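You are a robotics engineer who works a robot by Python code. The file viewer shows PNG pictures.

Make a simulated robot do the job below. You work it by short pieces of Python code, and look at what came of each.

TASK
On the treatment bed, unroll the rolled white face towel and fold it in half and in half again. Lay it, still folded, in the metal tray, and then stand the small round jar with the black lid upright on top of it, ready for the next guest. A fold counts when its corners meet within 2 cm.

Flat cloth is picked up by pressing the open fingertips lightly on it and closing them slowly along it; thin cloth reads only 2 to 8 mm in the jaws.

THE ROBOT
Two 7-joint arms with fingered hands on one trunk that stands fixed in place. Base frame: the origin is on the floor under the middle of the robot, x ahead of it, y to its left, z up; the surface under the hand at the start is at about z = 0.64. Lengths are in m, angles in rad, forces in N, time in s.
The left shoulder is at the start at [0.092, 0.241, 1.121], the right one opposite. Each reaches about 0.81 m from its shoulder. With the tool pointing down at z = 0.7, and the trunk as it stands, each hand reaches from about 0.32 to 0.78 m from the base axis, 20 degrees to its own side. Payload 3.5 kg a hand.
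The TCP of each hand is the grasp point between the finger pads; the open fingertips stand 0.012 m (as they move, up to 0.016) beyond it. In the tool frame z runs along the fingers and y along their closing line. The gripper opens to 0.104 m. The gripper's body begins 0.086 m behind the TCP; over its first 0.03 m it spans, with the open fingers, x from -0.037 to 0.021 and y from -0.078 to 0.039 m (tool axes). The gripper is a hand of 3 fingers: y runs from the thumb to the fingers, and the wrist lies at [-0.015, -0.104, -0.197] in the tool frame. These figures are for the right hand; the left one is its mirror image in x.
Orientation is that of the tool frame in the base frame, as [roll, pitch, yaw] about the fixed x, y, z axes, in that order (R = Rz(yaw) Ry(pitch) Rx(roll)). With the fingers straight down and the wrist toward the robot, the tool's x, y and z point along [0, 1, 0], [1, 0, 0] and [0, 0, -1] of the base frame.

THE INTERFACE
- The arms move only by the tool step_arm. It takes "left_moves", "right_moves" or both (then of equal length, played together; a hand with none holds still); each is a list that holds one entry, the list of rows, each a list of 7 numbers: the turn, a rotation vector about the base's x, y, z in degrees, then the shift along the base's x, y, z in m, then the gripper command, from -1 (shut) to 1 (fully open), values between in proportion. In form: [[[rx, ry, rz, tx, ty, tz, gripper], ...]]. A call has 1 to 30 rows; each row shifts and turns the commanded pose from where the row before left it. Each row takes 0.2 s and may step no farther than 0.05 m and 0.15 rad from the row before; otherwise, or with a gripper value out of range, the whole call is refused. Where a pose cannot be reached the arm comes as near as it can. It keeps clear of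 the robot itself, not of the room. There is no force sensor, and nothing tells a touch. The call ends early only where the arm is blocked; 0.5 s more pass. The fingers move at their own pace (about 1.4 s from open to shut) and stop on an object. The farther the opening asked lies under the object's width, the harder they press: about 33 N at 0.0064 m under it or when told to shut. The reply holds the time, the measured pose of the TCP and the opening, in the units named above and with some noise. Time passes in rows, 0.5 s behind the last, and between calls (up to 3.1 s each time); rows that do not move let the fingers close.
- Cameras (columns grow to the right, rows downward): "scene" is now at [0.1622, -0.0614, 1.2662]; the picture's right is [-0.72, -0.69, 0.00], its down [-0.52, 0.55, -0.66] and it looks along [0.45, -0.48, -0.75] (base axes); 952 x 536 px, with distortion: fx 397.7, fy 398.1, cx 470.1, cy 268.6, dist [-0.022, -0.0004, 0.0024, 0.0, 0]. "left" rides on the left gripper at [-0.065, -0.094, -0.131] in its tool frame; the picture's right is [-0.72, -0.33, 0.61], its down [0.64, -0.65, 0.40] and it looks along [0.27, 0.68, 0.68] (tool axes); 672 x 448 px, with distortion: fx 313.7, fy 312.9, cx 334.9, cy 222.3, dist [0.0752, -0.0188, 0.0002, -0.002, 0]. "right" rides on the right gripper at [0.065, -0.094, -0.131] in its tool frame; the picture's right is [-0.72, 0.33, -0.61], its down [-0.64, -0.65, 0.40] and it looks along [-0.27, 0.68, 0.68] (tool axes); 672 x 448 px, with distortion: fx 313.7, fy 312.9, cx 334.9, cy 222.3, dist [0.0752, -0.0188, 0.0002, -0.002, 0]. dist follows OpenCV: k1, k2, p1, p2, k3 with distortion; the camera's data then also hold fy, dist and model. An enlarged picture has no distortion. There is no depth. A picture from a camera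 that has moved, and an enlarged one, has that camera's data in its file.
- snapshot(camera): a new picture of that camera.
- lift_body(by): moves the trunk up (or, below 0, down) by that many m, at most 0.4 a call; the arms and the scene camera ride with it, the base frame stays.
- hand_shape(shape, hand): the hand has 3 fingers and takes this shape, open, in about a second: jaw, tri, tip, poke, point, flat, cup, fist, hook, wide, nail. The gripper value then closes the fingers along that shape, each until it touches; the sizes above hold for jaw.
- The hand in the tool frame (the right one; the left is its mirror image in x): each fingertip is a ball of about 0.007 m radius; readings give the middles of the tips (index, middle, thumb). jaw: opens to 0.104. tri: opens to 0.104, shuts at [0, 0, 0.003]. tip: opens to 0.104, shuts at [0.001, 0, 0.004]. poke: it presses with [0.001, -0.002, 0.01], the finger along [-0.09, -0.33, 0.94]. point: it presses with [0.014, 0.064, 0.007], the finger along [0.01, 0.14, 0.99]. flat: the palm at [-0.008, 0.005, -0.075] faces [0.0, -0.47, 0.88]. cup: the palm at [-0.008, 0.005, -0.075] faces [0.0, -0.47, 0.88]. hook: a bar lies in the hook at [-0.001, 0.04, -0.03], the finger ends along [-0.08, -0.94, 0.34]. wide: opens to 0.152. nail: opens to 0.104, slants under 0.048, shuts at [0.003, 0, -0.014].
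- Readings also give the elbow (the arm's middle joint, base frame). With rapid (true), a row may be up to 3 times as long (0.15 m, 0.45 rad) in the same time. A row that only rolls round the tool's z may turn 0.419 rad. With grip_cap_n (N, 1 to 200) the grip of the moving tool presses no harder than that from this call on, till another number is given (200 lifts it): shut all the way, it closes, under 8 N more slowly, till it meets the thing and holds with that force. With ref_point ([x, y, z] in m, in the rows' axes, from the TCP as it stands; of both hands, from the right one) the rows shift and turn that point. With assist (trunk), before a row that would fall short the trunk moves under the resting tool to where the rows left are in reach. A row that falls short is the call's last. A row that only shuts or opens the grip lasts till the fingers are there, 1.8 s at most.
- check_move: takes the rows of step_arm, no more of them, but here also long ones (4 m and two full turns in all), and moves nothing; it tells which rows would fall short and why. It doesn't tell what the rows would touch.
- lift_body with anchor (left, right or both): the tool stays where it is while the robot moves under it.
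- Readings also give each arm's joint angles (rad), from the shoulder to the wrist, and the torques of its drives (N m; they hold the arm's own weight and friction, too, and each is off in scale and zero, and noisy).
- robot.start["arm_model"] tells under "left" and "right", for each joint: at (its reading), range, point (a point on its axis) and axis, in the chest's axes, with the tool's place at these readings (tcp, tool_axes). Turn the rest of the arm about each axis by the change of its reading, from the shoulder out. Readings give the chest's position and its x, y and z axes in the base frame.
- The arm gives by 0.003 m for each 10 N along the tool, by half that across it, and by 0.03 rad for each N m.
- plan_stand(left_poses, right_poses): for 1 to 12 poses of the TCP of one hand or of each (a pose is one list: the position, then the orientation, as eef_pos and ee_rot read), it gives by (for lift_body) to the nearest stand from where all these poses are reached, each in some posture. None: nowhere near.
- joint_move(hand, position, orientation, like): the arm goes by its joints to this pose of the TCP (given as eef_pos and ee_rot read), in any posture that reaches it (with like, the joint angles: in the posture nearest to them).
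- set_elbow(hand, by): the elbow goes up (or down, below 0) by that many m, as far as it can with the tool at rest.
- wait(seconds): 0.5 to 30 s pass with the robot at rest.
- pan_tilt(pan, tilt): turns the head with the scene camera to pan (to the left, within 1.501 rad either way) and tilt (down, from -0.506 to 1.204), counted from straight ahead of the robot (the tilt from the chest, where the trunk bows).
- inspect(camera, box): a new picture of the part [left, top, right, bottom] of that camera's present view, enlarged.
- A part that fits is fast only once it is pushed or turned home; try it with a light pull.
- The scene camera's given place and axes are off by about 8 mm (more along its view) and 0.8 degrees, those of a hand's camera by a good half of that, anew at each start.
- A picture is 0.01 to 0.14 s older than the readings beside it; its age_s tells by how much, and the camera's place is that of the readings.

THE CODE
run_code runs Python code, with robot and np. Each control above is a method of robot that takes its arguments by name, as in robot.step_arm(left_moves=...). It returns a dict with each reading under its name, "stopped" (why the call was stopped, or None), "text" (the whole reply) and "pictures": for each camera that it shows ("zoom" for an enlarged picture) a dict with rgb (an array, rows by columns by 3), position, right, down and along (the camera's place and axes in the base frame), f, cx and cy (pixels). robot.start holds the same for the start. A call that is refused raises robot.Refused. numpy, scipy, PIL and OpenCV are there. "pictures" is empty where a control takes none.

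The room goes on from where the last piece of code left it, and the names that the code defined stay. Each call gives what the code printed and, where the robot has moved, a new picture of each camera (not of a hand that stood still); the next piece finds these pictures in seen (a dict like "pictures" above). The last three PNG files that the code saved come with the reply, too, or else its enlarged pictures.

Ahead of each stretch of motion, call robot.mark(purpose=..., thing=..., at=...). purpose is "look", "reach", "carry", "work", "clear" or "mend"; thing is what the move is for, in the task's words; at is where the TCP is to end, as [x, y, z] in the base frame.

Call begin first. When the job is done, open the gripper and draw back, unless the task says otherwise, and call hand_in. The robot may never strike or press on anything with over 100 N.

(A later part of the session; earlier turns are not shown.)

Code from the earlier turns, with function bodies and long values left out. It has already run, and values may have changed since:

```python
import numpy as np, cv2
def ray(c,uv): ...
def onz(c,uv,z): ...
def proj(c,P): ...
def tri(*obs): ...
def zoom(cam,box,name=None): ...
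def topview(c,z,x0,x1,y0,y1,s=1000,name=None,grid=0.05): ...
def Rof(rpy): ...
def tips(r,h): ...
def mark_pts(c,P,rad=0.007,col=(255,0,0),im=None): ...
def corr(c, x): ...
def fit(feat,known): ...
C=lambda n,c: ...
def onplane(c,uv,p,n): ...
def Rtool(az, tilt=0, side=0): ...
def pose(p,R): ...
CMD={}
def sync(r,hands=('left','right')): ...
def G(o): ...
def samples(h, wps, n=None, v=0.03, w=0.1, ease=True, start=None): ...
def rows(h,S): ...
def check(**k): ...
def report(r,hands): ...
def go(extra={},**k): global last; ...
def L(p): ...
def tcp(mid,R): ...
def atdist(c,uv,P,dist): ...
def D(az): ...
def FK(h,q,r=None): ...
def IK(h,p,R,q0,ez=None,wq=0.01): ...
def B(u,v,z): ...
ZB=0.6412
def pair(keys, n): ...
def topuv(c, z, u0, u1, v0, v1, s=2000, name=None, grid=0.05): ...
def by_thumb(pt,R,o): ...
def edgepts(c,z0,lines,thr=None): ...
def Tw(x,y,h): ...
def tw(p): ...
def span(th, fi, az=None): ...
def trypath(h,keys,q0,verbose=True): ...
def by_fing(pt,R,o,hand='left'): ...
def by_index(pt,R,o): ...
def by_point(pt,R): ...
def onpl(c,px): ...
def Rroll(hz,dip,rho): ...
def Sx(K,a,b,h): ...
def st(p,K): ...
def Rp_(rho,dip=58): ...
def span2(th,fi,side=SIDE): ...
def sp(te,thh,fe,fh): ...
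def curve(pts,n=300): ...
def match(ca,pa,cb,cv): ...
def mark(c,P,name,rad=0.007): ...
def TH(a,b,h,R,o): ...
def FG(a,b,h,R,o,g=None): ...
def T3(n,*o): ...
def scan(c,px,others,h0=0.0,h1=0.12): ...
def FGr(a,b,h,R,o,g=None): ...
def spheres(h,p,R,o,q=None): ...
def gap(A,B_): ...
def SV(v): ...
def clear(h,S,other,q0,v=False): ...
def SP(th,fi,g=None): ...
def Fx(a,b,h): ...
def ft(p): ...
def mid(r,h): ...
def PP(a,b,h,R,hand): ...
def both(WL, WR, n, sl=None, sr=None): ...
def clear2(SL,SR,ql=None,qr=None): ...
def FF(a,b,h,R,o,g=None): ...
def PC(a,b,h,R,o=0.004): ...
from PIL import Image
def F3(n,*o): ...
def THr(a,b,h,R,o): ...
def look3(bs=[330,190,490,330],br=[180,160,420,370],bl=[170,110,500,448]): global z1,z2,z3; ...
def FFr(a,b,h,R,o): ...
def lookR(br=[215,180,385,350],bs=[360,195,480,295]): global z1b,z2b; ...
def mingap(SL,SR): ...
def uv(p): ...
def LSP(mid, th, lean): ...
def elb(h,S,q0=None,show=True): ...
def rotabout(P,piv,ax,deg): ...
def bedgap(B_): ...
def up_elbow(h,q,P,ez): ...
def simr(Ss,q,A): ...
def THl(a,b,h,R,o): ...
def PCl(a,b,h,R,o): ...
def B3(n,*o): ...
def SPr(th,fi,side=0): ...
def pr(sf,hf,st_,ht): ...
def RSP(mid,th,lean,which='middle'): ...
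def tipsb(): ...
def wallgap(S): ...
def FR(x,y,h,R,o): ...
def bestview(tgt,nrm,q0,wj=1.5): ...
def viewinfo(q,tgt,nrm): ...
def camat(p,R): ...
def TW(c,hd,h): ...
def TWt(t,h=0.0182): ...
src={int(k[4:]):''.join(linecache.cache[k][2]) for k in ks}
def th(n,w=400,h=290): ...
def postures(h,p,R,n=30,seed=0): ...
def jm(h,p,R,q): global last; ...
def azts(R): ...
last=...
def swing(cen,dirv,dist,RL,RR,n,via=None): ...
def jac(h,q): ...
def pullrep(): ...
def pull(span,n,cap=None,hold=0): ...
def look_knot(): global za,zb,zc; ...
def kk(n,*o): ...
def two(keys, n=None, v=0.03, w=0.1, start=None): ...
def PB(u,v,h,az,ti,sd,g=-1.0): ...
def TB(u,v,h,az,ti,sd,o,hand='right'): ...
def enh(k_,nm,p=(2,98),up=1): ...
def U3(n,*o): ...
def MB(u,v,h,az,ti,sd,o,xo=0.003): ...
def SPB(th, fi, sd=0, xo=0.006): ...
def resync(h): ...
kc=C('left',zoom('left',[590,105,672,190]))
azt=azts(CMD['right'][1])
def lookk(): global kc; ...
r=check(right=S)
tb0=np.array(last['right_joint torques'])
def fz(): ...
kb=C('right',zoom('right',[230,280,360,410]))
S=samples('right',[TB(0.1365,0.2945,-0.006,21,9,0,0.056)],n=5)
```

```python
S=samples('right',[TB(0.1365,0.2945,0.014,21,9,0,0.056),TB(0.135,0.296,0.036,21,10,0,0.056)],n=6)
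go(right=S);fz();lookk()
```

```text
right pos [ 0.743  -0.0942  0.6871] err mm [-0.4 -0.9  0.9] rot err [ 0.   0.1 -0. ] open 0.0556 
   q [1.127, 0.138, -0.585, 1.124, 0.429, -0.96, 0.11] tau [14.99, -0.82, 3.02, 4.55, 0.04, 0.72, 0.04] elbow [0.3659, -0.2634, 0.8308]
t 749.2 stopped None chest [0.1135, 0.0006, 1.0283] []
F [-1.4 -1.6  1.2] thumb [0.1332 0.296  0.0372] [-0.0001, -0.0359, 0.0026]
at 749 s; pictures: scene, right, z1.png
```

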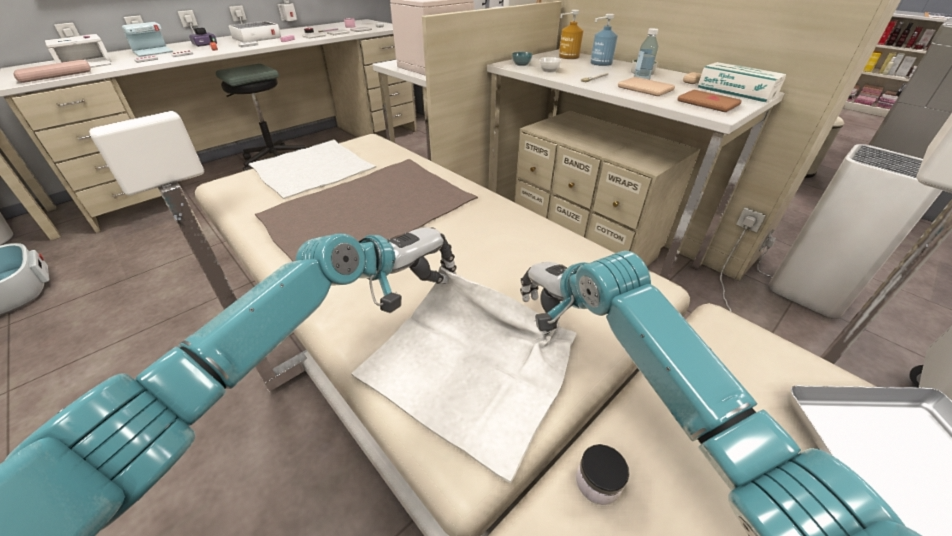

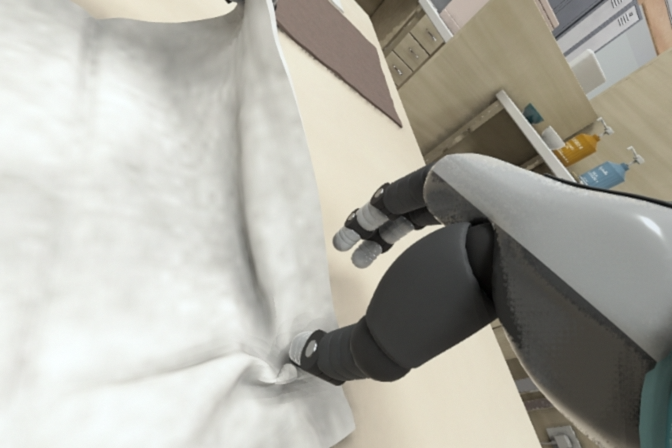

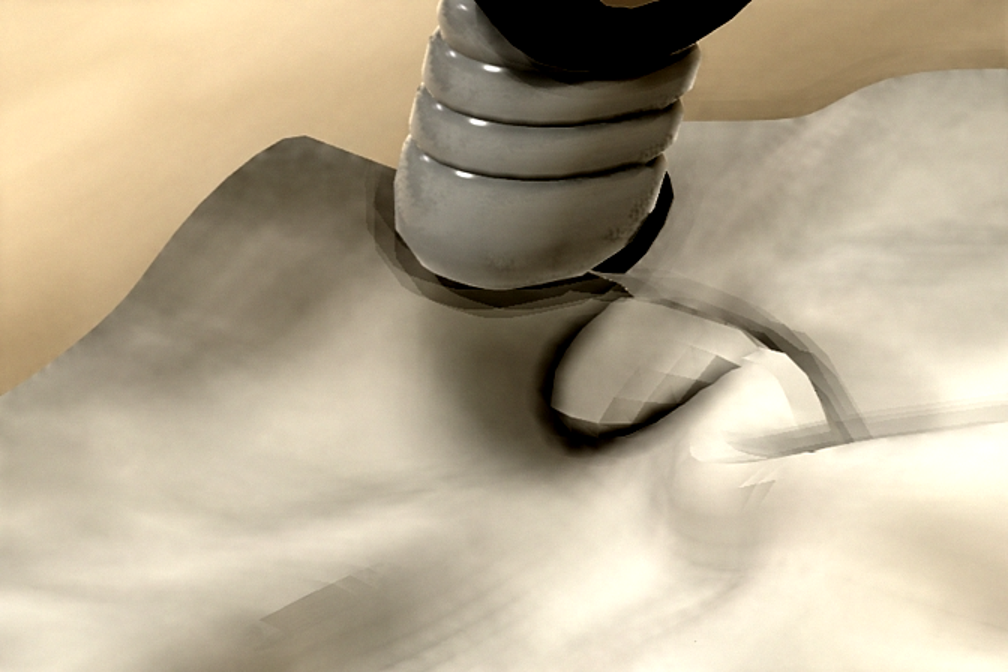

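```python
kb=C('right',zoom('right',[230,300,340,410]));enh(kb,'z2.png',(10,90))
ka=C('scene',zoom('scene',[525,320,575,360]));enh(ka,'z3.png',(5,90))
print(proj(kc,tips(last,'right')[2])*1.5)
for nm,px in [('V end',(575,415)),('ridge far',(628,296)),('ridge near',(765,350))]:
    print(nm,[uv(onz(kc,(np.array(px)-[0,32])/1.5,ZB+h)).round(4).tolist() for h in (0.010,0.014,0.018,0.022)])
```

```text
[[502.6286 142.4334]]
V end [[0.1334, 0.3011, 0.01], [0.1358, 0.2956, 0.014], [0.1382, 0.2902, 0.018], [0.1406, 0.2847, 0.022]]
ridge far [[0.1215, 0.3121, 0.01], [0.1242, 0.3063, 0.014], [0.1268, 0.3006, 0.018], [0.1295, 0.2949, 0.022]]
ridge near [[0.1222, 0.296, 0.01], [0.1248, 0.2907, 0.014], [0.1275, 0.2853, 0.018], [0.1302, 0.28, 0.022]]
at 749 s; pictures: z2.png, z3.png
```

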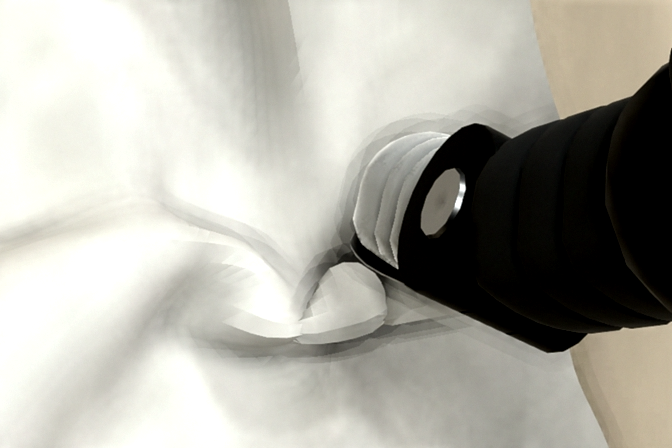

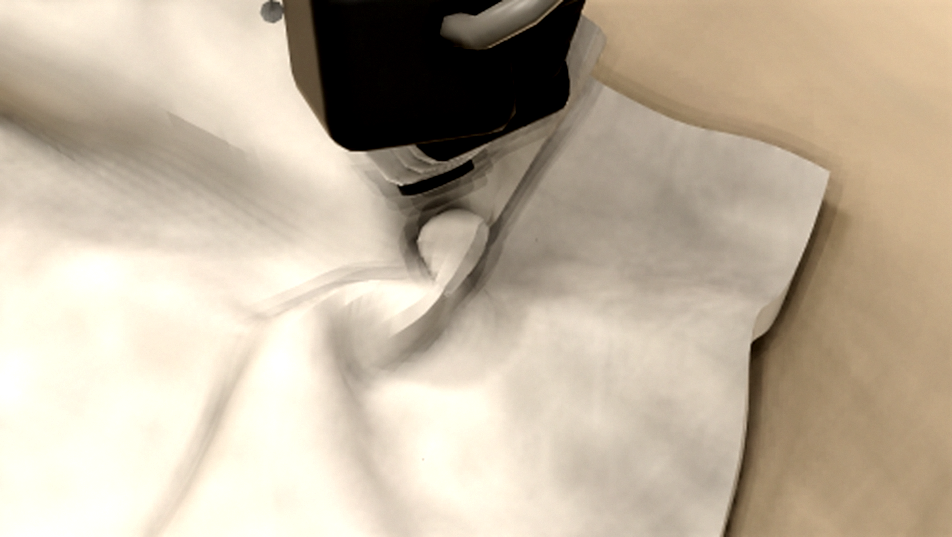

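```python
Vp=U3('V end',(ka,(424,225)),(kb,(343,264)))
P2=U3('near',(ka,(442,291)),(kb,(300,330)));P3=U3('far ridge',(ka,(486,224)),(kb,(384,320)))
U3('V end 3',(ka,(424,225)),(kb,(343,264)),(kc,(575/1.5,(415-45)/1.5)))
print(uv(tips(last,'right')[2]))
```

```text
V end [0.1336 0.2986 0.0153] [0.0007, 0.0007]
near [0.1264 0.2941 0.0122] [0.0004, 0.0004]
far ridge [0.127  0.3032 0.0173] [0.0005, 0.0005]
V end 3 [0.1342 0.2998 0.0131] [0.001, 0.0004, 0.0009]
[0.1332 0.296  0.0372]
at 749 s; pictures: none, as the robot has not moved
```

```python
S=samples('right',[TB(0.138,0.299,0.020,21,9,0,0.056),TB(0.138,0.299,0.008,21,9,0,0.056),TB(0.1375,0.2985,-0.016,21,9,0,0.056)],v=0.006)
robot.mark(purpose='mend',thing='white face towel: press the snag out',at=[float(x) for x in TB(0.138,0.299,0.009,21,9,0,0.056)[0]])
go(right=S);fz();lookk()
kb=C('right',zoom('right',[230,280,360,410]));enh(kb,'z2.png',(10,90))
```

```text
right pos [ 0.7492 -0.0906  0.6598] err mm [ 2.1  2.6 26.2] rot err [-0.9  1.  -0.1] open 0.0573 
   q [1.168, 0.084, -0.595, 0.935, 0.438, -0.878, 0.059] tau [-5.56, 2.7, -2.41, -7.18, -0.31, -2.12, -0.28] elbow [0.3757, -0.249, 0.8403]
t 752.0 stopped None chest [0.1084, 0.0003, 1.0276] []
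F [  6.7   0.3 -35.8] thumb [0.1377 0.2993 0.011 ] [-0.0023, -0.0372, 0.0027]
at 752 s; pictures: scene, right, z1.png, z2.png
```

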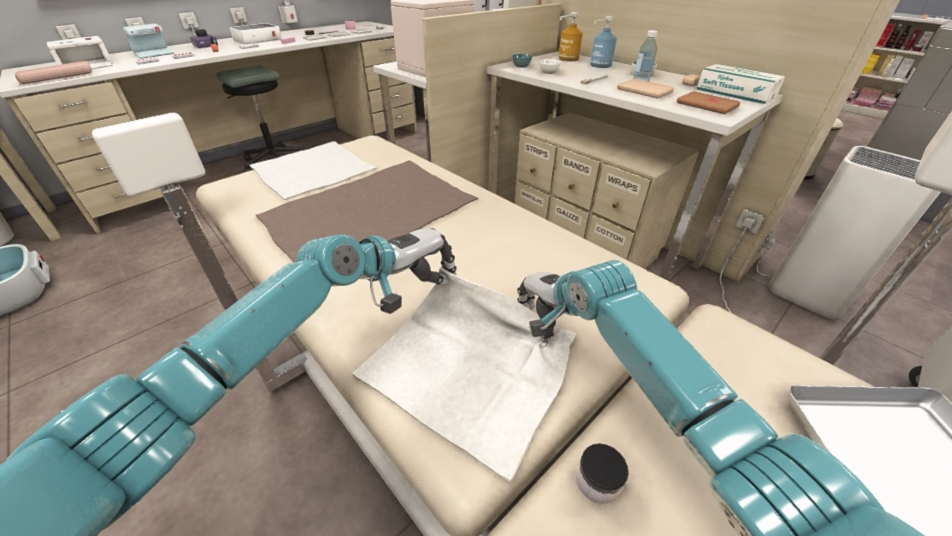

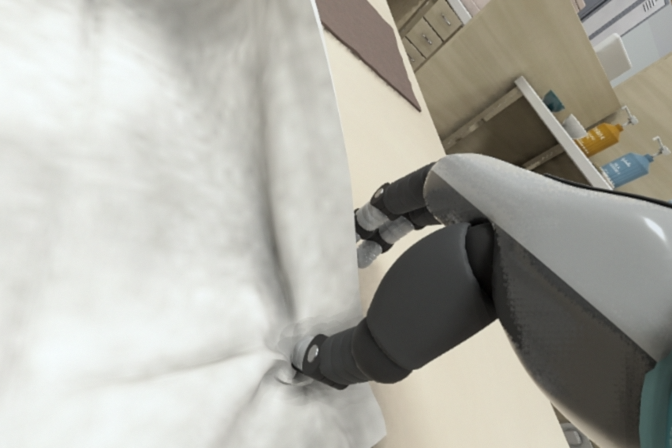

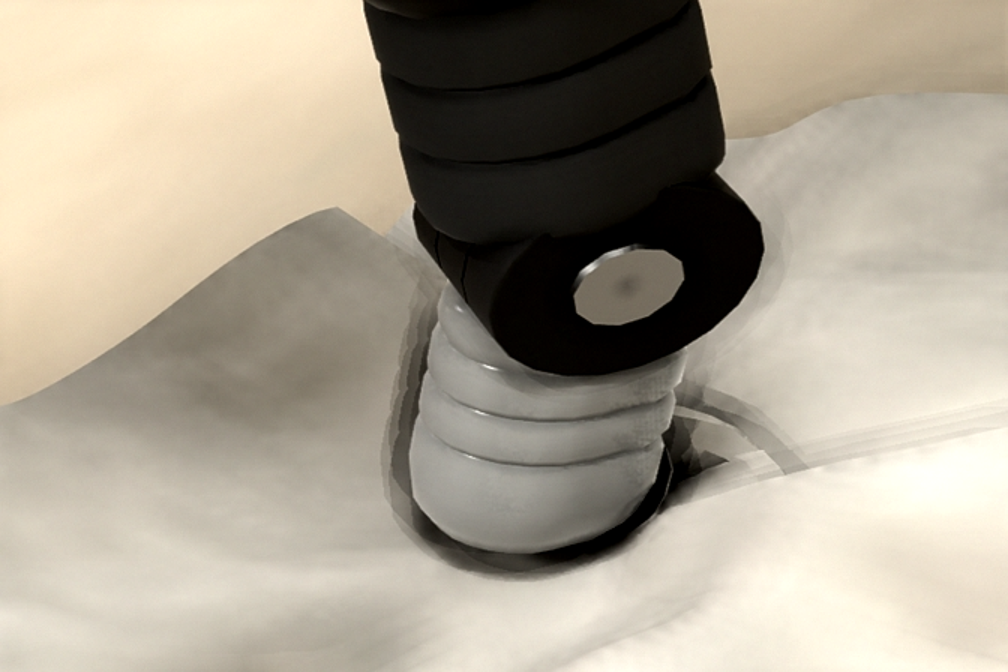

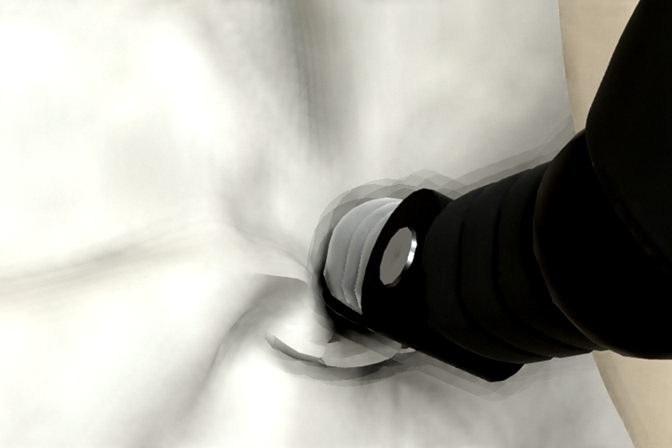

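```python
S=samples('right',[TB(0.1365,0.2975,-0.026,21,9,0,0.056)],n=5)
go(right=S);fz();lookk()
kb=C('right',zoom('right',[230,280,360,410]));enh(kb,'z2.png',(10,90))
```

```text
SHORT clock: 753.6
left_eef_pos: [0.7713, 0.0707, 0.7423]
left_ee_rot: [2.664, 0.086, 0.899]
left_opening: 0.0001
left_shape: jaw
left_fingertips: [[-0.0064, 0.0073, 0.0052], [0.0112, 0.0057, 0.0041], [-0.0008, -0.0076, 0.0024]]
left_joint angles: [1.293, 0.298, -0.852, 0.99, 1.269, -0.564, -0.401]
left_joint torques: [13.95, 1.13, 5.15, 3.46, 0.35, 0.86, -0.26]
left_elbow: [0.3852, 0.3083, 0.8728]
right_eef_pos: [0.7521, -0.0909, 0.6597]
right_ee_rot: [3.031, 0.012, 1.94]
right_opening: 0.0532
right_shape: jaw
right_fingertips: [[0.0059, 0.0346, 0.0041], [-0.0106, 0.0359, 0.0043], [0.0049, -0.0312, 0.0043]]
right_joint angles: [1.189, 0.073, -0.595, 0.911, 0.443, -0.901, 0.051]
right_joint torques: [14.02, -1.28, 2.64, 3.95, 0.07, 0.35, 0.12]
right_elbow: [0.3799, -0.2505, 0.8426]
right joints allow a turn about the tool's z of: [1.047, -0.524]
trunk travel left (down, up): [-0.122, 0.632]
chest position: [0.1114, -0.0, 1.0265]
chest axes: [[0.95, 0.0001, -0.3121], [0.0, 1.0, 0.0002], [0.3121, -0.0001, 0.95]]
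head pan, tilt: [0.052, 0.682]
stopped in row 5 (right hand): the arm was blocked; the commanded pose is now the measured one
right pos [ 0.7521 -0.0909  0.6597] err mm [ 6.4  2.4 36.1] rot err [-1.6  2.2  0.1] open 0.0532 
   q [1.189, 0.073, -0.595, 0.911, 0.443, -0.901, 0.051] tau [14.02, -1.28, 2.64, 3.95, 0.07, 0.35, 0.12] elbow [0.3799, -0.2505, 0.8426]
t 753.6 stopped stopped in row 5 (right hand): the arm was blocked; the commanded pose is now the measured one chest [0.1114, -0.0, 1.0265] ['stopped in row 5 (right hand): the arm was blocked; the commanded pose is now the measured one']
F [-1.6 -0.9 -0.3] thumb [0.1479 0.2977 0.0107] [0.0049, -0.0312, 0.0043]
at 755 s; pictures: scene, z1.png, z2.png
```

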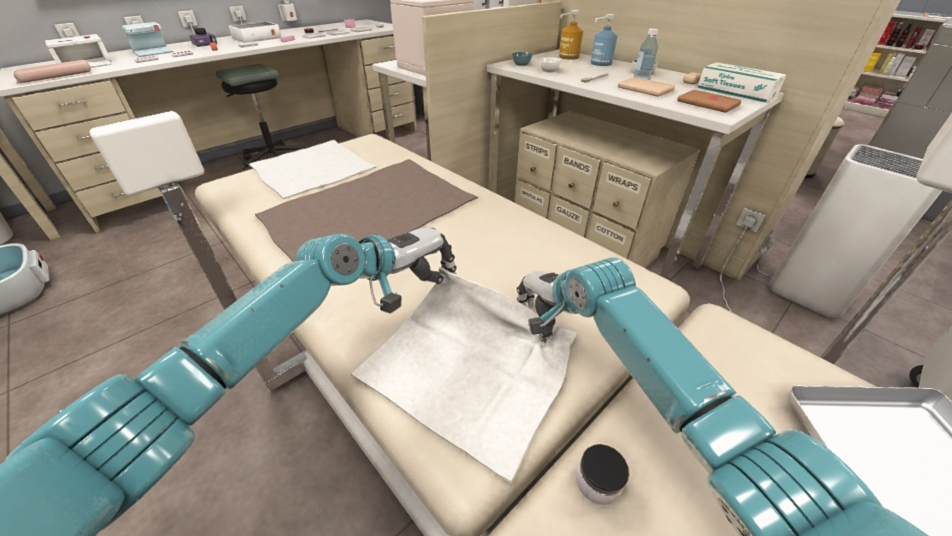

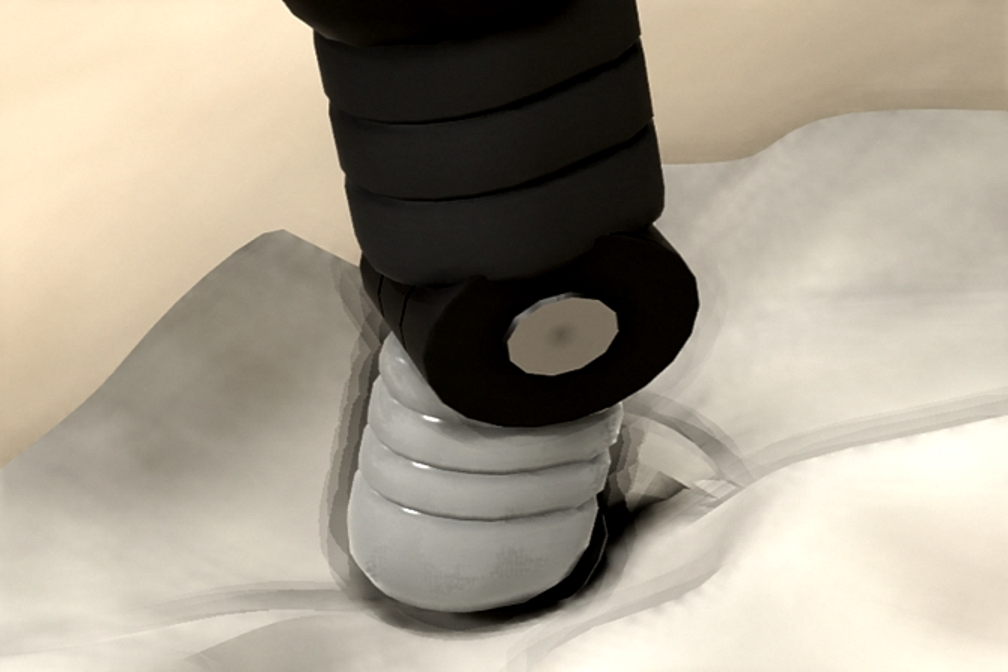

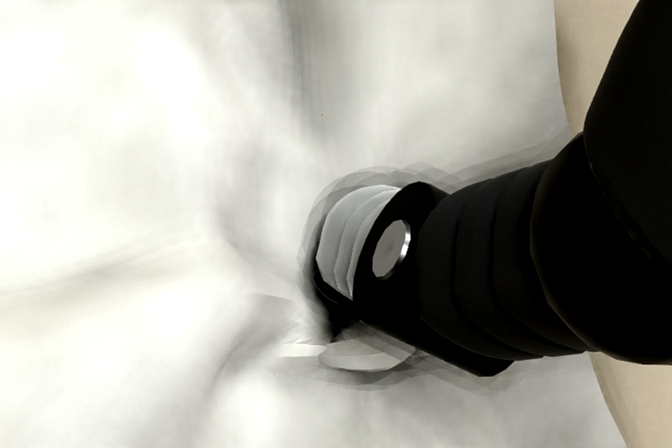

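```python
resync('right');CMD['right']=(CMD['right'][0],CMD['right'][1],G(0.056));print(CMD['left'][0]-np.array(last['left_eef_pos']))
th_=uv(tips(last,'right')[2])
wp=[TB(th_[0]-0.003,th_[1],0.04,22,11,0,0.056),TB(0.085,0.305,0.062,38,20,0,0.05),TB(0.035,0.322,0.040,52,30,0,0.046)]
S=samples('right',wp,v=0.016,w=0.09)
print(len(S));ez2,qe=elb('right',S);r=check(right=S);mg=mingap([CMD['left']]*len(S),S)
if 'every row' in r['text'] and mg>0.015 and ez2>0.76:
    robot.mark(purpose='mend',thing='white face towel: snagged corner',at=[float(x) for x in S[-1][0]])
    go(right=S,extra=dict(grip_cap_n=7));print([uv(t).round(4) for t in tips(last,'right')])
    ka=C('scene',zoom('scene',[515,305,615,380]));kb=C('right',zoom('right',[190,150,420,360]))
    enh(ka,'z1.png',(5,95));enh(kb,'z2.png',(10,95))
```

```text
[ 0.0024  0.0003 -0.0031]
13
right elbow min z 0.800 end [ 0.294 -0.368  0.8  ] wrist min z 0.817 q [ 0.86  0.47 -0.34  1.31  1.47 -0.9  -1.  ] err 0.0000
every row is in reach
right fingertips at the last pose, as now bent (base frame): [[0.691, -0.147, 0.709], [0.705, -0.157, 0.709], [0.658, -0.199, 0.673]]
gap 0.103 jar 0.089
right pos [ 0.6766 -0.1755  0.6958] err mm [ 0.6  0.7 -3. ] rot err [ 0.7 -0.4  0. ] open 0.0461 
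   q [0.859, 0.497, -0.389, 1.302, 1.545, -0.855, -1.031] tau [12.57, 3.41, 3.96, 4.02, 0.55, 0.34, 0.1] elbow [0.2951, -0.3756, 0.8031]
t 757.5 stopped None chest [0.1127, -0.0001, 1.0265] []
[array([0.0886, 0.3102, 0.0673]), array([0.0889, 0.3274, 0.0667]), array([0.0355, 0.3224, 0.036 ])]
at 757 s; pictures: scene, right, z1.png, z2.png
```

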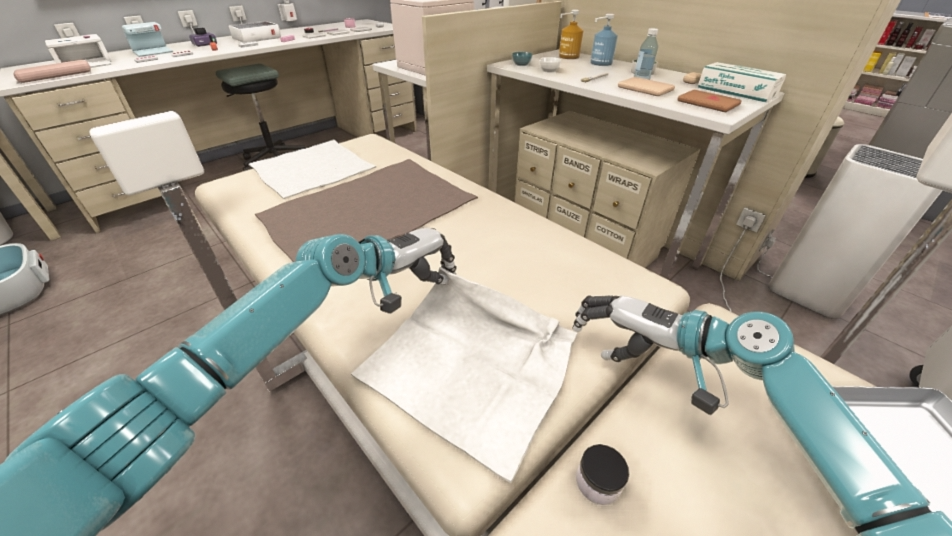

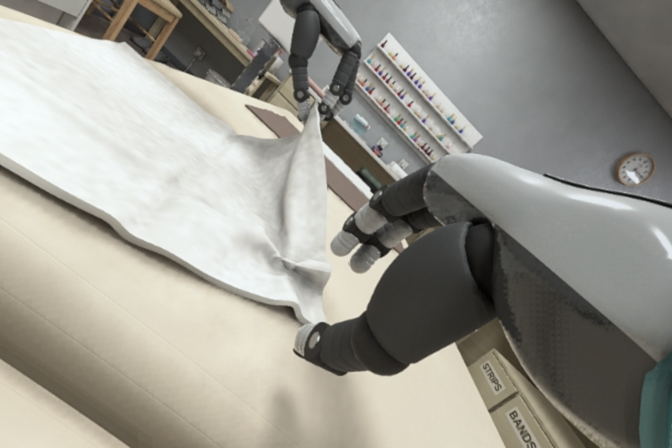

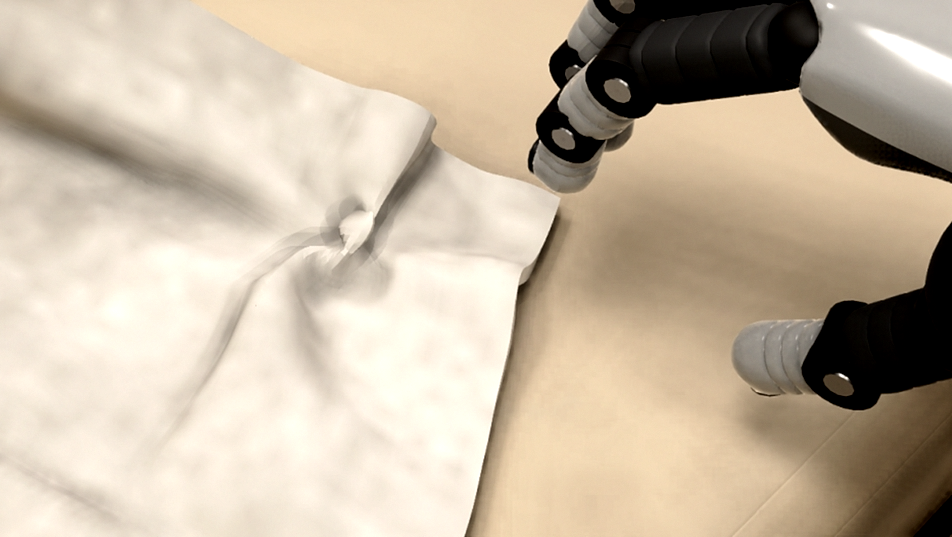

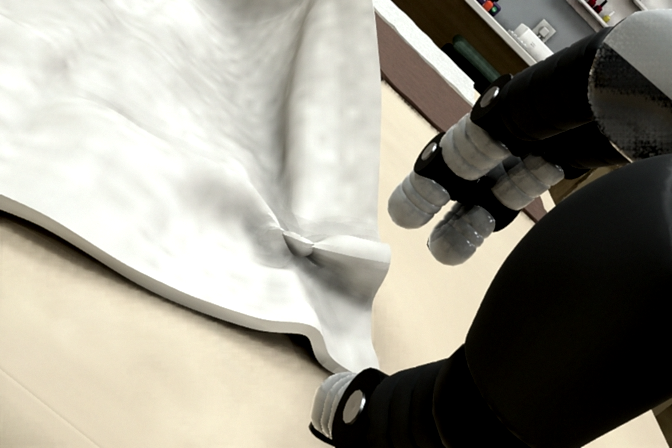

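```python
r=robot.snapshot(camera='scene'); 
from PIL import Image
Image.fromarray(r['pictures']['scene']['rgb']).save('s.png')
sc0=C('scene',r['pictures']['scene'])
r2=robot.snapshot(camera='right'); Image.fromarray(r2['pictures']['right']['rgb']).save('r.png')
r3=robot.snapshot(camera='left'); Image.fromarray(r3['pictures']['left']['rgb']).save('l.png')
print(r3['text'][:1500])
print(len(src))
```

```text
<lambda> (n, c)
taken
415
at 757 s; pictures: s.png, r.png, l.png
```

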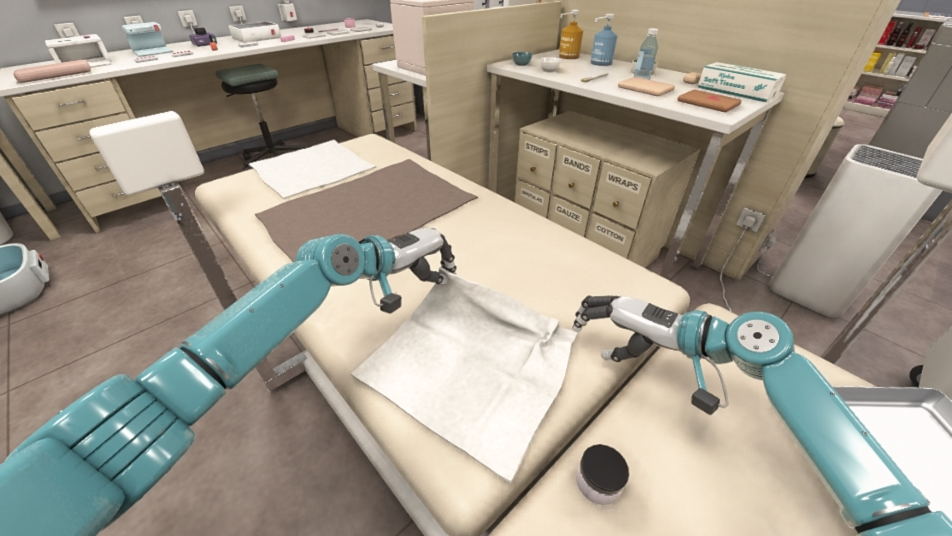

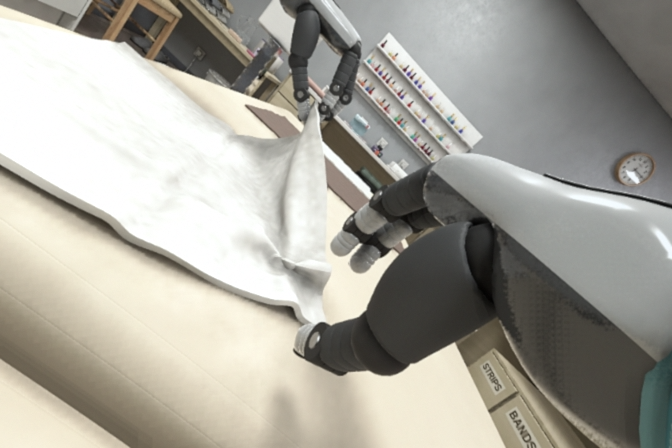

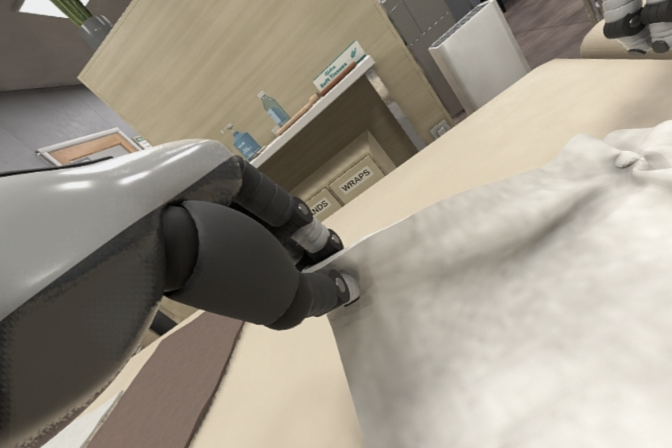

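```python
for i in range(len(src)-6,len(src)):
    print('-----',i); print(src[i][:1500])
import re
def showdef(name):
    for s in reversed(src):
        m=re.search(r'^def '+name+r'\(.*?(?=^\S)',s+'\nX',flags=re.S|re.M)
        if m: print(m.group(0)); return
for n in ['U3','scan','zoom','TB','MB','PB','SPB','samples','two','go','check','elb','mingap','Rtool','tips','swing']:
    showdef(n)
```

```text
----- 409

ca=C('scene',za);cb=C('right',zb)
k4=B3('K4 top',(ca,(484,239)),(cb,(292,232)))
k3=B3('K3 top',(ca,(622,380)),(cb,(191,372)))
k1=B3('K1 top',(ca,(571,432)),(cb,(149,342)))
print(k4-k3,np.linalg.norm((k4-k3)[:2]),k4-k1,np.linalg.norm((k4-k1)[:2]))

----- 410

wp=[FR(0.410,-0.538,0.0225,Rs_,0.066),FR(0.402,-0.534,0.0205,Rs_,0.066)]
S=samples('right',wp,v=0.004)
print(len(S));wallgap(S)
robot.mark(purpose='mend',thing='white face towel',at=[float(x) for x in S[-1][0]])
go(right=S);tipsb()
z1=zoom('scene',[465,260,565,340],'z0.png')
za=zoom('scene',[492,305,540,340],'z1.png')
zb=zoom('right',[295,205,405,305],'z2.png')

----- 411

Ra_=Rtool(-35,-14,0)
wp=[FR(0.399,-0.532,0.045,Rs_,0.066),FR(0.42,-0.545,0.085,Rtool(-24,-14,0),0.060),FR(0.515,-0.632,0.095,Ra_,0.050)]
S=samples('right',wp,v=0.02)
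print(len(S));wallgap(S);elb('right',S)
r=check(right=S)
if 'every row' in r['text']:
    robot.mark(purpose='mend',thing='white face towel',at=[float(x) for x in S[-1][0]])
    go(right=S);tipsb()
    za=zoom('scene',[465,260,565,340],'z1.png')
    zb=zoom('right',[150,130,480,420],'z2.png')

----- 412

zk=zoom('scene',[492,288,528,322],'z1.png')
a=np.array(Image.open('z1.png')).astype(float);a=np.clip((a-30)/(170-30),0,1)**0.7*255
Image.fromarray(a.astype(np.uint8)).save('z1.png')
zk2=zoom('right',[90,330,300,448],'z2.png')

----- 413

ca=C('scene',za);cb=C('right',zb)
k2=B3('K2 tip',(ca,(335,37)),(cb,(322,227)))
k4=B3('K4 tip',(ca,(312,281)),(cb,(37,385)))
uf=B3('Uflap',(ca,(150,335)),(cb,(8,260)))
ul=B3('Ulow',(ca,(63,305)),(cb,(43,180)))
cc=B3('closed',(ca,(265,32)),(cb,(330,175)))
zc=zoom('right',[255,225,365,325],'z2.png')
zd=zoom('scene',[470,255,510,285],'z1.png')

----- 414

import linecache,re,os,time
ks=sorted([k for k in linecache.cache if re.fullmatch(r'code\d+',k)],key=lambda s:int(s[4:]))
print(len(ks),ks[:3],ks[-3:],time.strftime('%H:%M',time.gmtime()))
src={int(k[4:]):''.join(linecache.cache[k][2]) for k in ks}
for i,s in src.items():
    m=re.findall(r"mark\(purpose='(\w+)',thing='([^']*)'",s);c=re.findall(r"grip_cap_n=([\d.]+)",s)
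    if m: print(i,[a for a,b in m],c,'LR' if ('left=' in s and 'right=' in s) else ('L' if 'left=' in s else 'R'),end=' | ')

Traceback (most recent call last):
  File "code488", line 9, in <module>
    showdef(n)
    ~~~~~~~^^^
  File "code488", line 6, in showdef
    m=re.search(r'^def '+name+r'\(.*?(?=^\S)',s+'\nX',flags=re.S|re.M)
                                              ~^~~~~~
TypeError: unsupported operand type(s) for +: 'int' and 'str'
at 757 s; pictures: none, as the robot has not moved
```

```python
import linecache,re
ks=sorted([k for k in linecache.cache if re.fullmatch(r'code\d+',k)],key=lambda s:int(s[4:]))
src={int(k[4:]):''.join(linecache.cache[k][2]) for k in ks}
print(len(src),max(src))
def showdef(name):
    for i in sorted(src,reverse=True):
        m=re.search(r'^def '+name+r'\(.*?(?=^\S)',src[i]+'\nX',flags=re.S|re.M)
        if m: print(m.group(0)); return
for n in ['U3','scan','zoom','TB','MB','PB','SPB','samples','two','go','check','elb','mingap','Rtool','tips','swing','by_thumb','tcp','G','resync']:
    showdef(n)
```

```text
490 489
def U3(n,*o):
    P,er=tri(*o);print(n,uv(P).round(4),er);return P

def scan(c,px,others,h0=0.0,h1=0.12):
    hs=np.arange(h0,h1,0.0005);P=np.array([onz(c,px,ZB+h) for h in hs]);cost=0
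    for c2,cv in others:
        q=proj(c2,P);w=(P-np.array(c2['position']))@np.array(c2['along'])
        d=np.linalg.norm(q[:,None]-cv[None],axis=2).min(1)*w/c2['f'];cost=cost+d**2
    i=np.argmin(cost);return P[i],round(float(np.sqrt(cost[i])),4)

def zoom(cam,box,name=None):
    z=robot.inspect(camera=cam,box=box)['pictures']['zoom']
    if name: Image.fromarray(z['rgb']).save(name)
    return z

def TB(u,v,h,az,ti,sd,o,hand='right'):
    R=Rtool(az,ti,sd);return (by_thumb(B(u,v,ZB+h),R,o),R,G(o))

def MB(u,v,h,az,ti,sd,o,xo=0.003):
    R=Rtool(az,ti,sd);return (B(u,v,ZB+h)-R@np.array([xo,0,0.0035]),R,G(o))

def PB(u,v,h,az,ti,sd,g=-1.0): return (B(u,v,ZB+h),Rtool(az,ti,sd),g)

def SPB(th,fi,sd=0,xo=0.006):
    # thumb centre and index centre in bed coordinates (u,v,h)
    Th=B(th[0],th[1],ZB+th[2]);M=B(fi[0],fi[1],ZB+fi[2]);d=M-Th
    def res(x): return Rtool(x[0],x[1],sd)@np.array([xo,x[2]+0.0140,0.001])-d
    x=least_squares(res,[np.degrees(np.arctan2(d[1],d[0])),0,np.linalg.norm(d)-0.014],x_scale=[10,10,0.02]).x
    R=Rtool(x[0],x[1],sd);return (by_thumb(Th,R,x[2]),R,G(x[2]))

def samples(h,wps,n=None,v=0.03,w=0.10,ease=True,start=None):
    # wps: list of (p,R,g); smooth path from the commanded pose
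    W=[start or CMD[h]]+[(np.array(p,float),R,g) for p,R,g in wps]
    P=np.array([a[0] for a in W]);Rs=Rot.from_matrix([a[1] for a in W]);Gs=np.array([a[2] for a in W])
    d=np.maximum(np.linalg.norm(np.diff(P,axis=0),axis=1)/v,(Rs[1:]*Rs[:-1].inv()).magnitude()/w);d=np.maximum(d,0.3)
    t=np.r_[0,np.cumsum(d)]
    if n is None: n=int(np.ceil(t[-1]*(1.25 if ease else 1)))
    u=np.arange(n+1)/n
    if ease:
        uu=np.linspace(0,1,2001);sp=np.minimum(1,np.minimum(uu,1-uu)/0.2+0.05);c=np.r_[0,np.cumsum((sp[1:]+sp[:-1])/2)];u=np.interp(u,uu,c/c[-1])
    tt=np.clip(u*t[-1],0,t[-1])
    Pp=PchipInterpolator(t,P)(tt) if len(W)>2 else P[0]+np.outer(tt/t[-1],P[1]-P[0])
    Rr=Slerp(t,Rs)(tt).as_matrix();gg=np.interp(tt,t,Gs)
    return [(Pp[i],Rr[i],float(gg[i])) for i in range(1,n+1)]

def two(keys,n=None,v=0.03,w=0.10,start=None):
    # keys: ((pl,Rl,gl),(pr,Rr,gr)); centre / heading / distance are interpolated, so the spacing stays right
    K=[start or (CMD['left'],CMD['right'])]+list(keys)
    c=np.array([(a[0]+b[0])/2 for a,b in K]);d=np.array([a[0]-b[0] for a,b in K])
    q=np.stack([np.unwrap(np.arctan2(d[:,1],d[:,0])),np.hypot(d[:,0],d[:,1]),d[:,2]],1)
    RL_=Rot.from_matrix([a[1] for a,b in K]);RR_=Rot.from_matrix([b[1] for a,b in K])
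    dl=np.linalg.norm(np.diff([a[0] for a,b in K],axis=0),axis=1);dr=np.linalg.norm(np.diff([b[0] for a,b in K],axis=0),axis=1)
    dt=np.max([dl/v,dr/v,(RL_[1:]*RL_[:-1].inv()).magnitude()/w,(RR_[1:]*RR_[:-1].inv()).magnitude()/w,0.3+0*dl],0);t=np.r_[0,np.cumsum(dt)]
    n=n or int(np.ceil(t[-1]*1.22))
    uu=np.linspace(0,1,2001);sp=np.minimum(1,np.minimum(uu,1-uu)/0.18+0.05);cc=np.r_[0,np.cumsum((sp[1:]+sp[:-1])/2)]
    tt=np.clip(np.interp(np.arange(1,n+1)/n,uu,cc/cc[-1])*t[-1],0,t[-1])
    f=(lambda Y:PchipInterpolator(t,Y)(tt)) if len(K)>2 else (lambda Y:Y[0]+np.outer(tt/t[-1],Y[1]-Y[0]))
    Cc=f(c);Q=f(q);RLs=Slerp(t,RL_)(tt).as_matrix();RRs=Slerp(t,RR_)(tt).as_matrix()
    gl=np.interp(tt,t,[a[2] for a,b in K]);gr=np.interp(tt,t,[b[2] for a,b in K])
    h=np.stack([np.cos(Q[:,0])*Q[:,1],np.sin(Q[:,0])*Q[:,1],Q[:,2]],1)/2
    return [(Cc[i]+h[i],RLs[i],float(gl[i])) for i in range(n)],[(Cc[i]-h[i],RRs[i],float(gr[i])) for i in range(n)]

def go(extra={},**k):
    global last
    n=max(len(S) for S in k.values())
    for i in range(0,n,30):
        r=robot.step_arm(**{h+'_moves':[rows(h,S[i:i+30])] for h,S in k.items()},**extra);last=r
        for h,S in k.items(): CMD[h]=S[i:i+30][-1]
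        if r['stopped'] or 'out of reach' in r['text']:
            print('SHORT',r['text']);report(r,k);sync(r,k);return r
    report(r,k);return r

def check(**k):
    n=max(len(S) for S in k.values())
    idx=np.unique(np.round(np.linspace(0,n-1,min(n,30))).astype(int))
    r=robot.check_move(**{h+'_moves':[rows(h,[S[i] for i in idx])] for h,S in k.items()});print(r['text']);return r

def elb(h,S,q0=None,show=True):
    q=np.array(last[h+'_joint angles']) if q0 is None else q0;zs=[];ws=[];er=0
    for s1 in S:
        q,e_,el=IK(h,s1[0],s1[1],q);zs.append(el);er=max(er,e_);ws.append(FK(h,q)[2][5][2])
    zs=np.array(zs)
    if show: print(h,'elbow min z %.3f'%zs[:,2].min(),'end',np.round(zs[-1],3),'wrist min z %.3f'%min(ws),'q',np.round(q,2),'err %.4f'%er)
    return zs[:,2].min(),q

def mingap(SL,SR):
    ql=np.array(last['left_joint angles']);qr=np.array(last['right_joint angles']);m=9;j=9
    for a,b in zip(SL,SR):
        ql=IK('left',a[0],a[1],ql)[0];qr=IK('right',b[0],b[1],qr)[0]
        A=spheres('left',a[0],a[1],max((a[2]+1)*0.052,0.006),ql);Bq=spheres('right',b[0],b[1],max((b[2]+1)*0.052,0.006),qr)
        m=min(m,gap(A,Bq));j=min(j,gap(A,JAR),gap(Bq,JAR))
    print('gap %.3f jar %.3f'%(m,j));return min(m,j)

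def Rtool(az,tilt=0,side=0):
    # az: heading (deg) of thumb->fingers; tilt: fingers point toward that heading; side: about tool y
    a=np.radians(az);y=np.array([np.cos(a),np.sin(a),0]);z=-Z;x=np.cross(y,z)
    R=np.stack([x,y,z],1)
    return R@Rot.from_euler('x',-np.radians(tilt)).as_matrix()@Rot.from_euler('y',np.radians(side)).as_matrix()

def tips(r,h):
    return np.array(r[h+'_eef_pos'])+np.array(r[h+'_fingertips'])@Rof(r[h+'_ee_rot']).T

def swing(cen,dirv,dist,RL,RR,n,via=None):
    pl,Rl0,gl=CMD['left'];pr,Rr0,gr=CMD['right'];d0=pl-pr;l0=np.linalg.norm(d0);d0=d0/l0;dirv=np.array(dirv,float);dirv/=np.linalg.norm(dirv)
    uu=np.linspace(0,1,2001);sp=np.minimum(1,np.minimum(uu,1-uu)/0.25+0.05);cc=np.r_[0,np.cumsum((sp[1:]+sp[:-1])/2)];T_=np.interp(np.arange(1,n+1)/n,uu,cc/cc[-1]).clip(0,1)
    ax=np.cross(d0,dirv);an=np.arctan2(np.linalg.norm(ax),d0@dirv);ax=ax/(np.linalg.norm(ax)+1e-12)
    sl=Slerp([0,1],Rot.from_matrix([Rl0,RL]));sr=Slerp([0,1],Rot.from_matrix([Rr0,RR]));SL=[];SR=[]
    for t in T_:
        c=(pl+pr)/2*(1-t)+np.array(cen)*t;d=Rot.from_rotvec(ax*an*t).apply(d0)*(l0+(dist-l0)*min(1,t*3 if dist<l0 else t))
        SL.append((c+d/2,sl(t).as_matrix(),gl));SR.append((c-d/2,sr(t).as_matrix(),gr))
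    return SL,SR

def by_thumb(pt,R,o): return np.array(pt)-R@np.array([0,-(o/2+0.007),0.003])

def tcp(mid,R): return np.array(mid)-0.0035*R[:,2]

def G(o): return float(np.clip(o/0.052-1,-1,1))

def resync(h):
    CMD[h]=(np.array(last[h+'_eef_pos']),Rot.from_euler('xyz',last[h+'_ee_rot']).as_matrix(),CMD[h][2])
at 757 s; pictures: none, as the robot has not moved
```

```python
ka=zoom('scene',[515,295,615,375],'z1.png')
kb=zoom('right',[220,220,370,370],'z2.png')
kl=zoom('left',[560,100,672,210],'z3.png')
print(ka['rgb'].shape,kb['rgb'].shape,kl['rgb'].shape)
print([uv(t).round(3) for t in tips(last,'right')],[uv(t).round(3) for t in tips(last,'left')])
```

```text
(537, 952, 3) (448, 672, 3) (448, 672, 3)
[array([0.089, 0.31 , 0.067]), array([0.089, 0.327, 0.067]), array([0.036, 0.322, 0.036])] [array([0.299, 0.227, 0.097]), array([0.316, 0.223, 0.096]), array([0.302, 0.212, 0.092])]
at 757 s; pictures: z1.png, z2.png, z3.png
```

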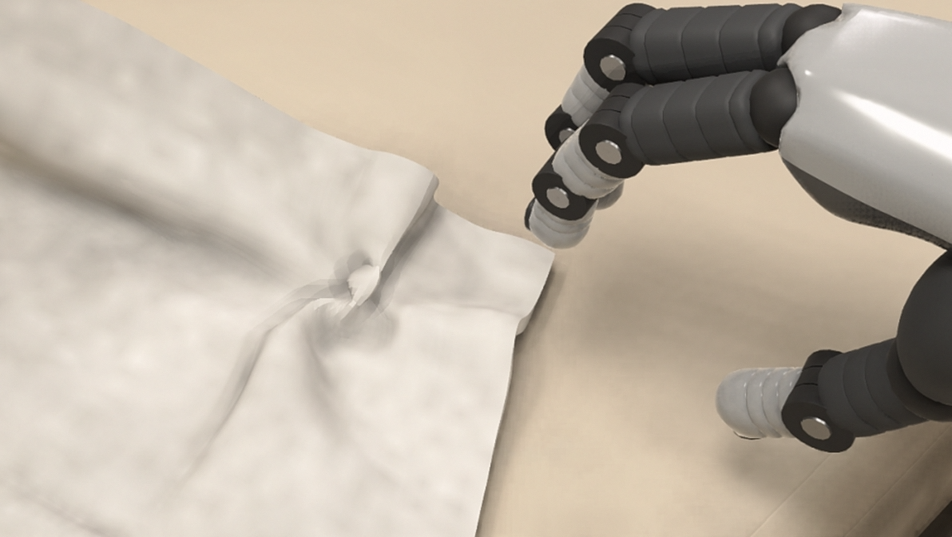

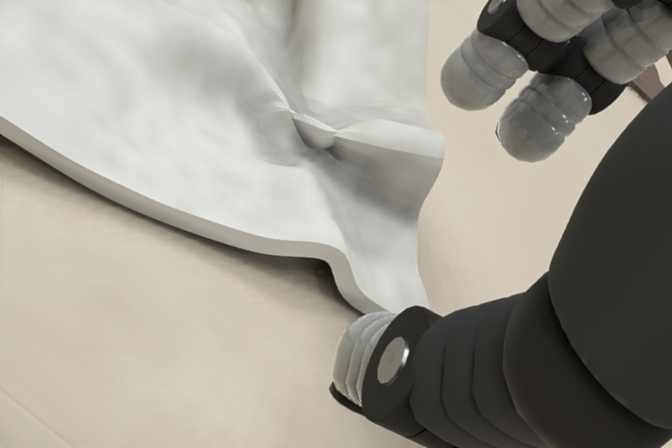

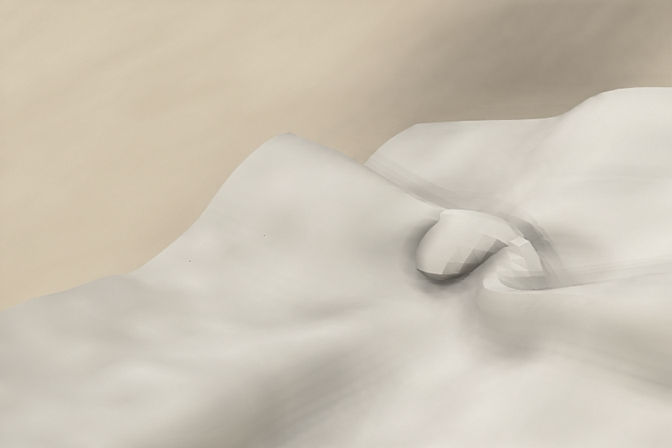

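```python
ca=C('scene',ka);cb=C('right',kb);cl=C('left',kl)
U3('K4 tip a-l',(ca,(553,255)),(cl,(417,124)))
U3('wrinkle a-b',(ca,(517,320)),(cb,(335,247)))
U3('wrinkle a-l',(ca,(517,320)),(cl,(610,90)))
U3('fin a-b',(ca,(436,178)),(cb,(443,135)))
U3('fin a-l',(ca,(436,178)),(cl,(288,133)))
U3('knot a-b',(ca,(365,280)),(cb,(318,130)))
U3('knot a-l',(ca,(365,280)),(cl,(455,235)))
for h in (0.005,0.008,0.012): print(h,uv(onz(ca,(553,255),ZB+h)).round(4))
# side edge top curve
eb=curve([(0,117),(60,160),(130,200),(200,226),(270,238),(320,242),(340,252),(355,285),(385,311)])
for px in [(553,255),(545,280),(530,310),(517,320),(512,370),(500,430),(485,500),(478,535)]:
    P,e=scan(ca,px,[(cb,eb)],0,0.05);print(px,uv(P).round(4),e)
```

```text
K4 tip a-l [0.1067 0.3567 0.0009] [0.001, 0.001]
wrinkle a-b [0.0956 0.3205 0.0121] [0.0018, 0.0018]
wrinkle a-l [0.0963 0.3229 0.009 ] [0.002, 0.002]
fin a-b [0.1292 0.3265 0.037 ] [0.0002, 0.0002]
fin a-l [0.1341 0.3357 0.026 ] [0.0005, 0.0005]
knot a-b [0.1306 0.3028 0.0142] [0.0005, 0.0005]
knot a-l [0.1317 0.3049 0.011 ] [0.0009, 0.0009]
0.005 [0.1057 0.3543 0.005 ]
0.008 [0.1045 0.3517 0.008 ]
0.012 [0.1029 0.3482 0.012 ]
(553, 255) [0.1037 0.35   0.01  ] 0.0112
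(545, 280) [0.1017 0.3446 0.006 ] 0.0043
(530, 310) [0.099  0.3343 0.0045] 0.0002
(517, 320) [0.0987 0.3278 0.006 ] 0.0001
(512, 370) [0.0885 0.3103 0.0095] 0.0003
(500, 430) [0.0811 0.2961 0.0045] 0.0002
(485, 500) [0.0717 0.2773 0.0025] 0.0001
(478, 535) [0.0662 0.2665 0.004 ] 0.0002
at 757 s; pictures: none, as the robot has not moved
```

```python
kb2=zoom('right',[240,275,330,335],'z2.png')
ka2=zoom('scene',[545,320,590,360],'z1.png')
for az in (55,62,70):
  for ti in (25,35,45):
    P=TB(0.081,0.3264,0.007,az,ti,0,0.040)
    S=samples('right',[P],v=0.02)
    z,q=elb('right',S,show=False)
    R=P[1]
    print(az,ti,'elbow %.3f'%z,np.round(q,2),'cam h %.3f wrist h %.3f'%((P[0]+R@[0.065,-0.094,-0.131])[2]-ZB,(P[0]+R@[-0.015,-0.104,-0.197])[2]-ZB),'wd %.3f'%np.linalg.norm(P[0]+R@[-0.015,-0.104,-0.197]-np.array([0.13,-0.24,1.02])),uv(P[0]+R@[0.006,0.027,0.004]).round(3),uv(P[0]+R@[-0.011,0.027,0.004]).round(3))
```

```text
55 25 elbow 0.807 [ 1.05  0.35 -0.48  0.97  1.5  -0.9  -1.14] cam h 0.100 wrist h 0.156 wd 0.542 [0.129 0.313 0.029] [0.131 0.33  0.029]
55 35 elbow 0.803 [ 0.97  0.32 -0.35  0.94  1.67 -0.91 -1.38] cam h 0.078 wrist h 0.127 wd 0.545 [0.124 0.313 0.037] [0.127 0.33  0.037]
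55 45 elbow 0.795 [ 0.94  0.27 -0.21  0.84  1.83 -0.98 -1.64] cam h 0.054 wrist h 0.094 wd 0.554 [0.118 0.314 0.044] [0.121 0.331 0.044]
62 25 elbow 0.809 [ 1.13  0.31 -0.47  0.8   1.58 -1.03 -1.33] cam h 0.100 wrist h 0.156 wd 0.558 [0.127 0.307 0.029] [0.131 0.323 0.029]
62 35 elbow 0.805 [ 1.08  0.29 -0.34  0.74  1.73 -1.07 -1.54] cam h 0.078 wrist h 0.127 wd 0.563 [0.122 0.308 0.037] [0.127 0.325 0.037]
62 45 elbow 0.802 [ 1.09  0.25 -0.22  0.57  1.87 -1.16 -1.78] cam h 0.054 wrist h 0.094 wd 0.574 [0.117 0.31  0.044] [0.121 0.326 0.044]
70 25 elbow 0.809 [ 1.27  0.24 -0.47  0.5   1.63 -1.18 -1.57] cam h 0.100 wrist h 0.156 wd 0.578 [0.124 0.301 0.029] [0.131 0.316 0.029]
70 35 elbow 0.806 [ 1.34  0.2  -0.35  0.21  1.76 -1.27 -1.85] cam h 0.078 wrist h 0.127 wd 0.586 [0.119 0.303 0.037] [0.126 0.318 0.037]
70 45 elbow 0.804 [ 1.29  0.22 -0.26  0.2   1.87 -1.32 -1.96] cam h 0.054 wrist h 0.094 wd 0.598 [0.114 0.305 0.044] [0.121 0.321 0.044]
at 757 s; pictures: z2.png, z1.png
```

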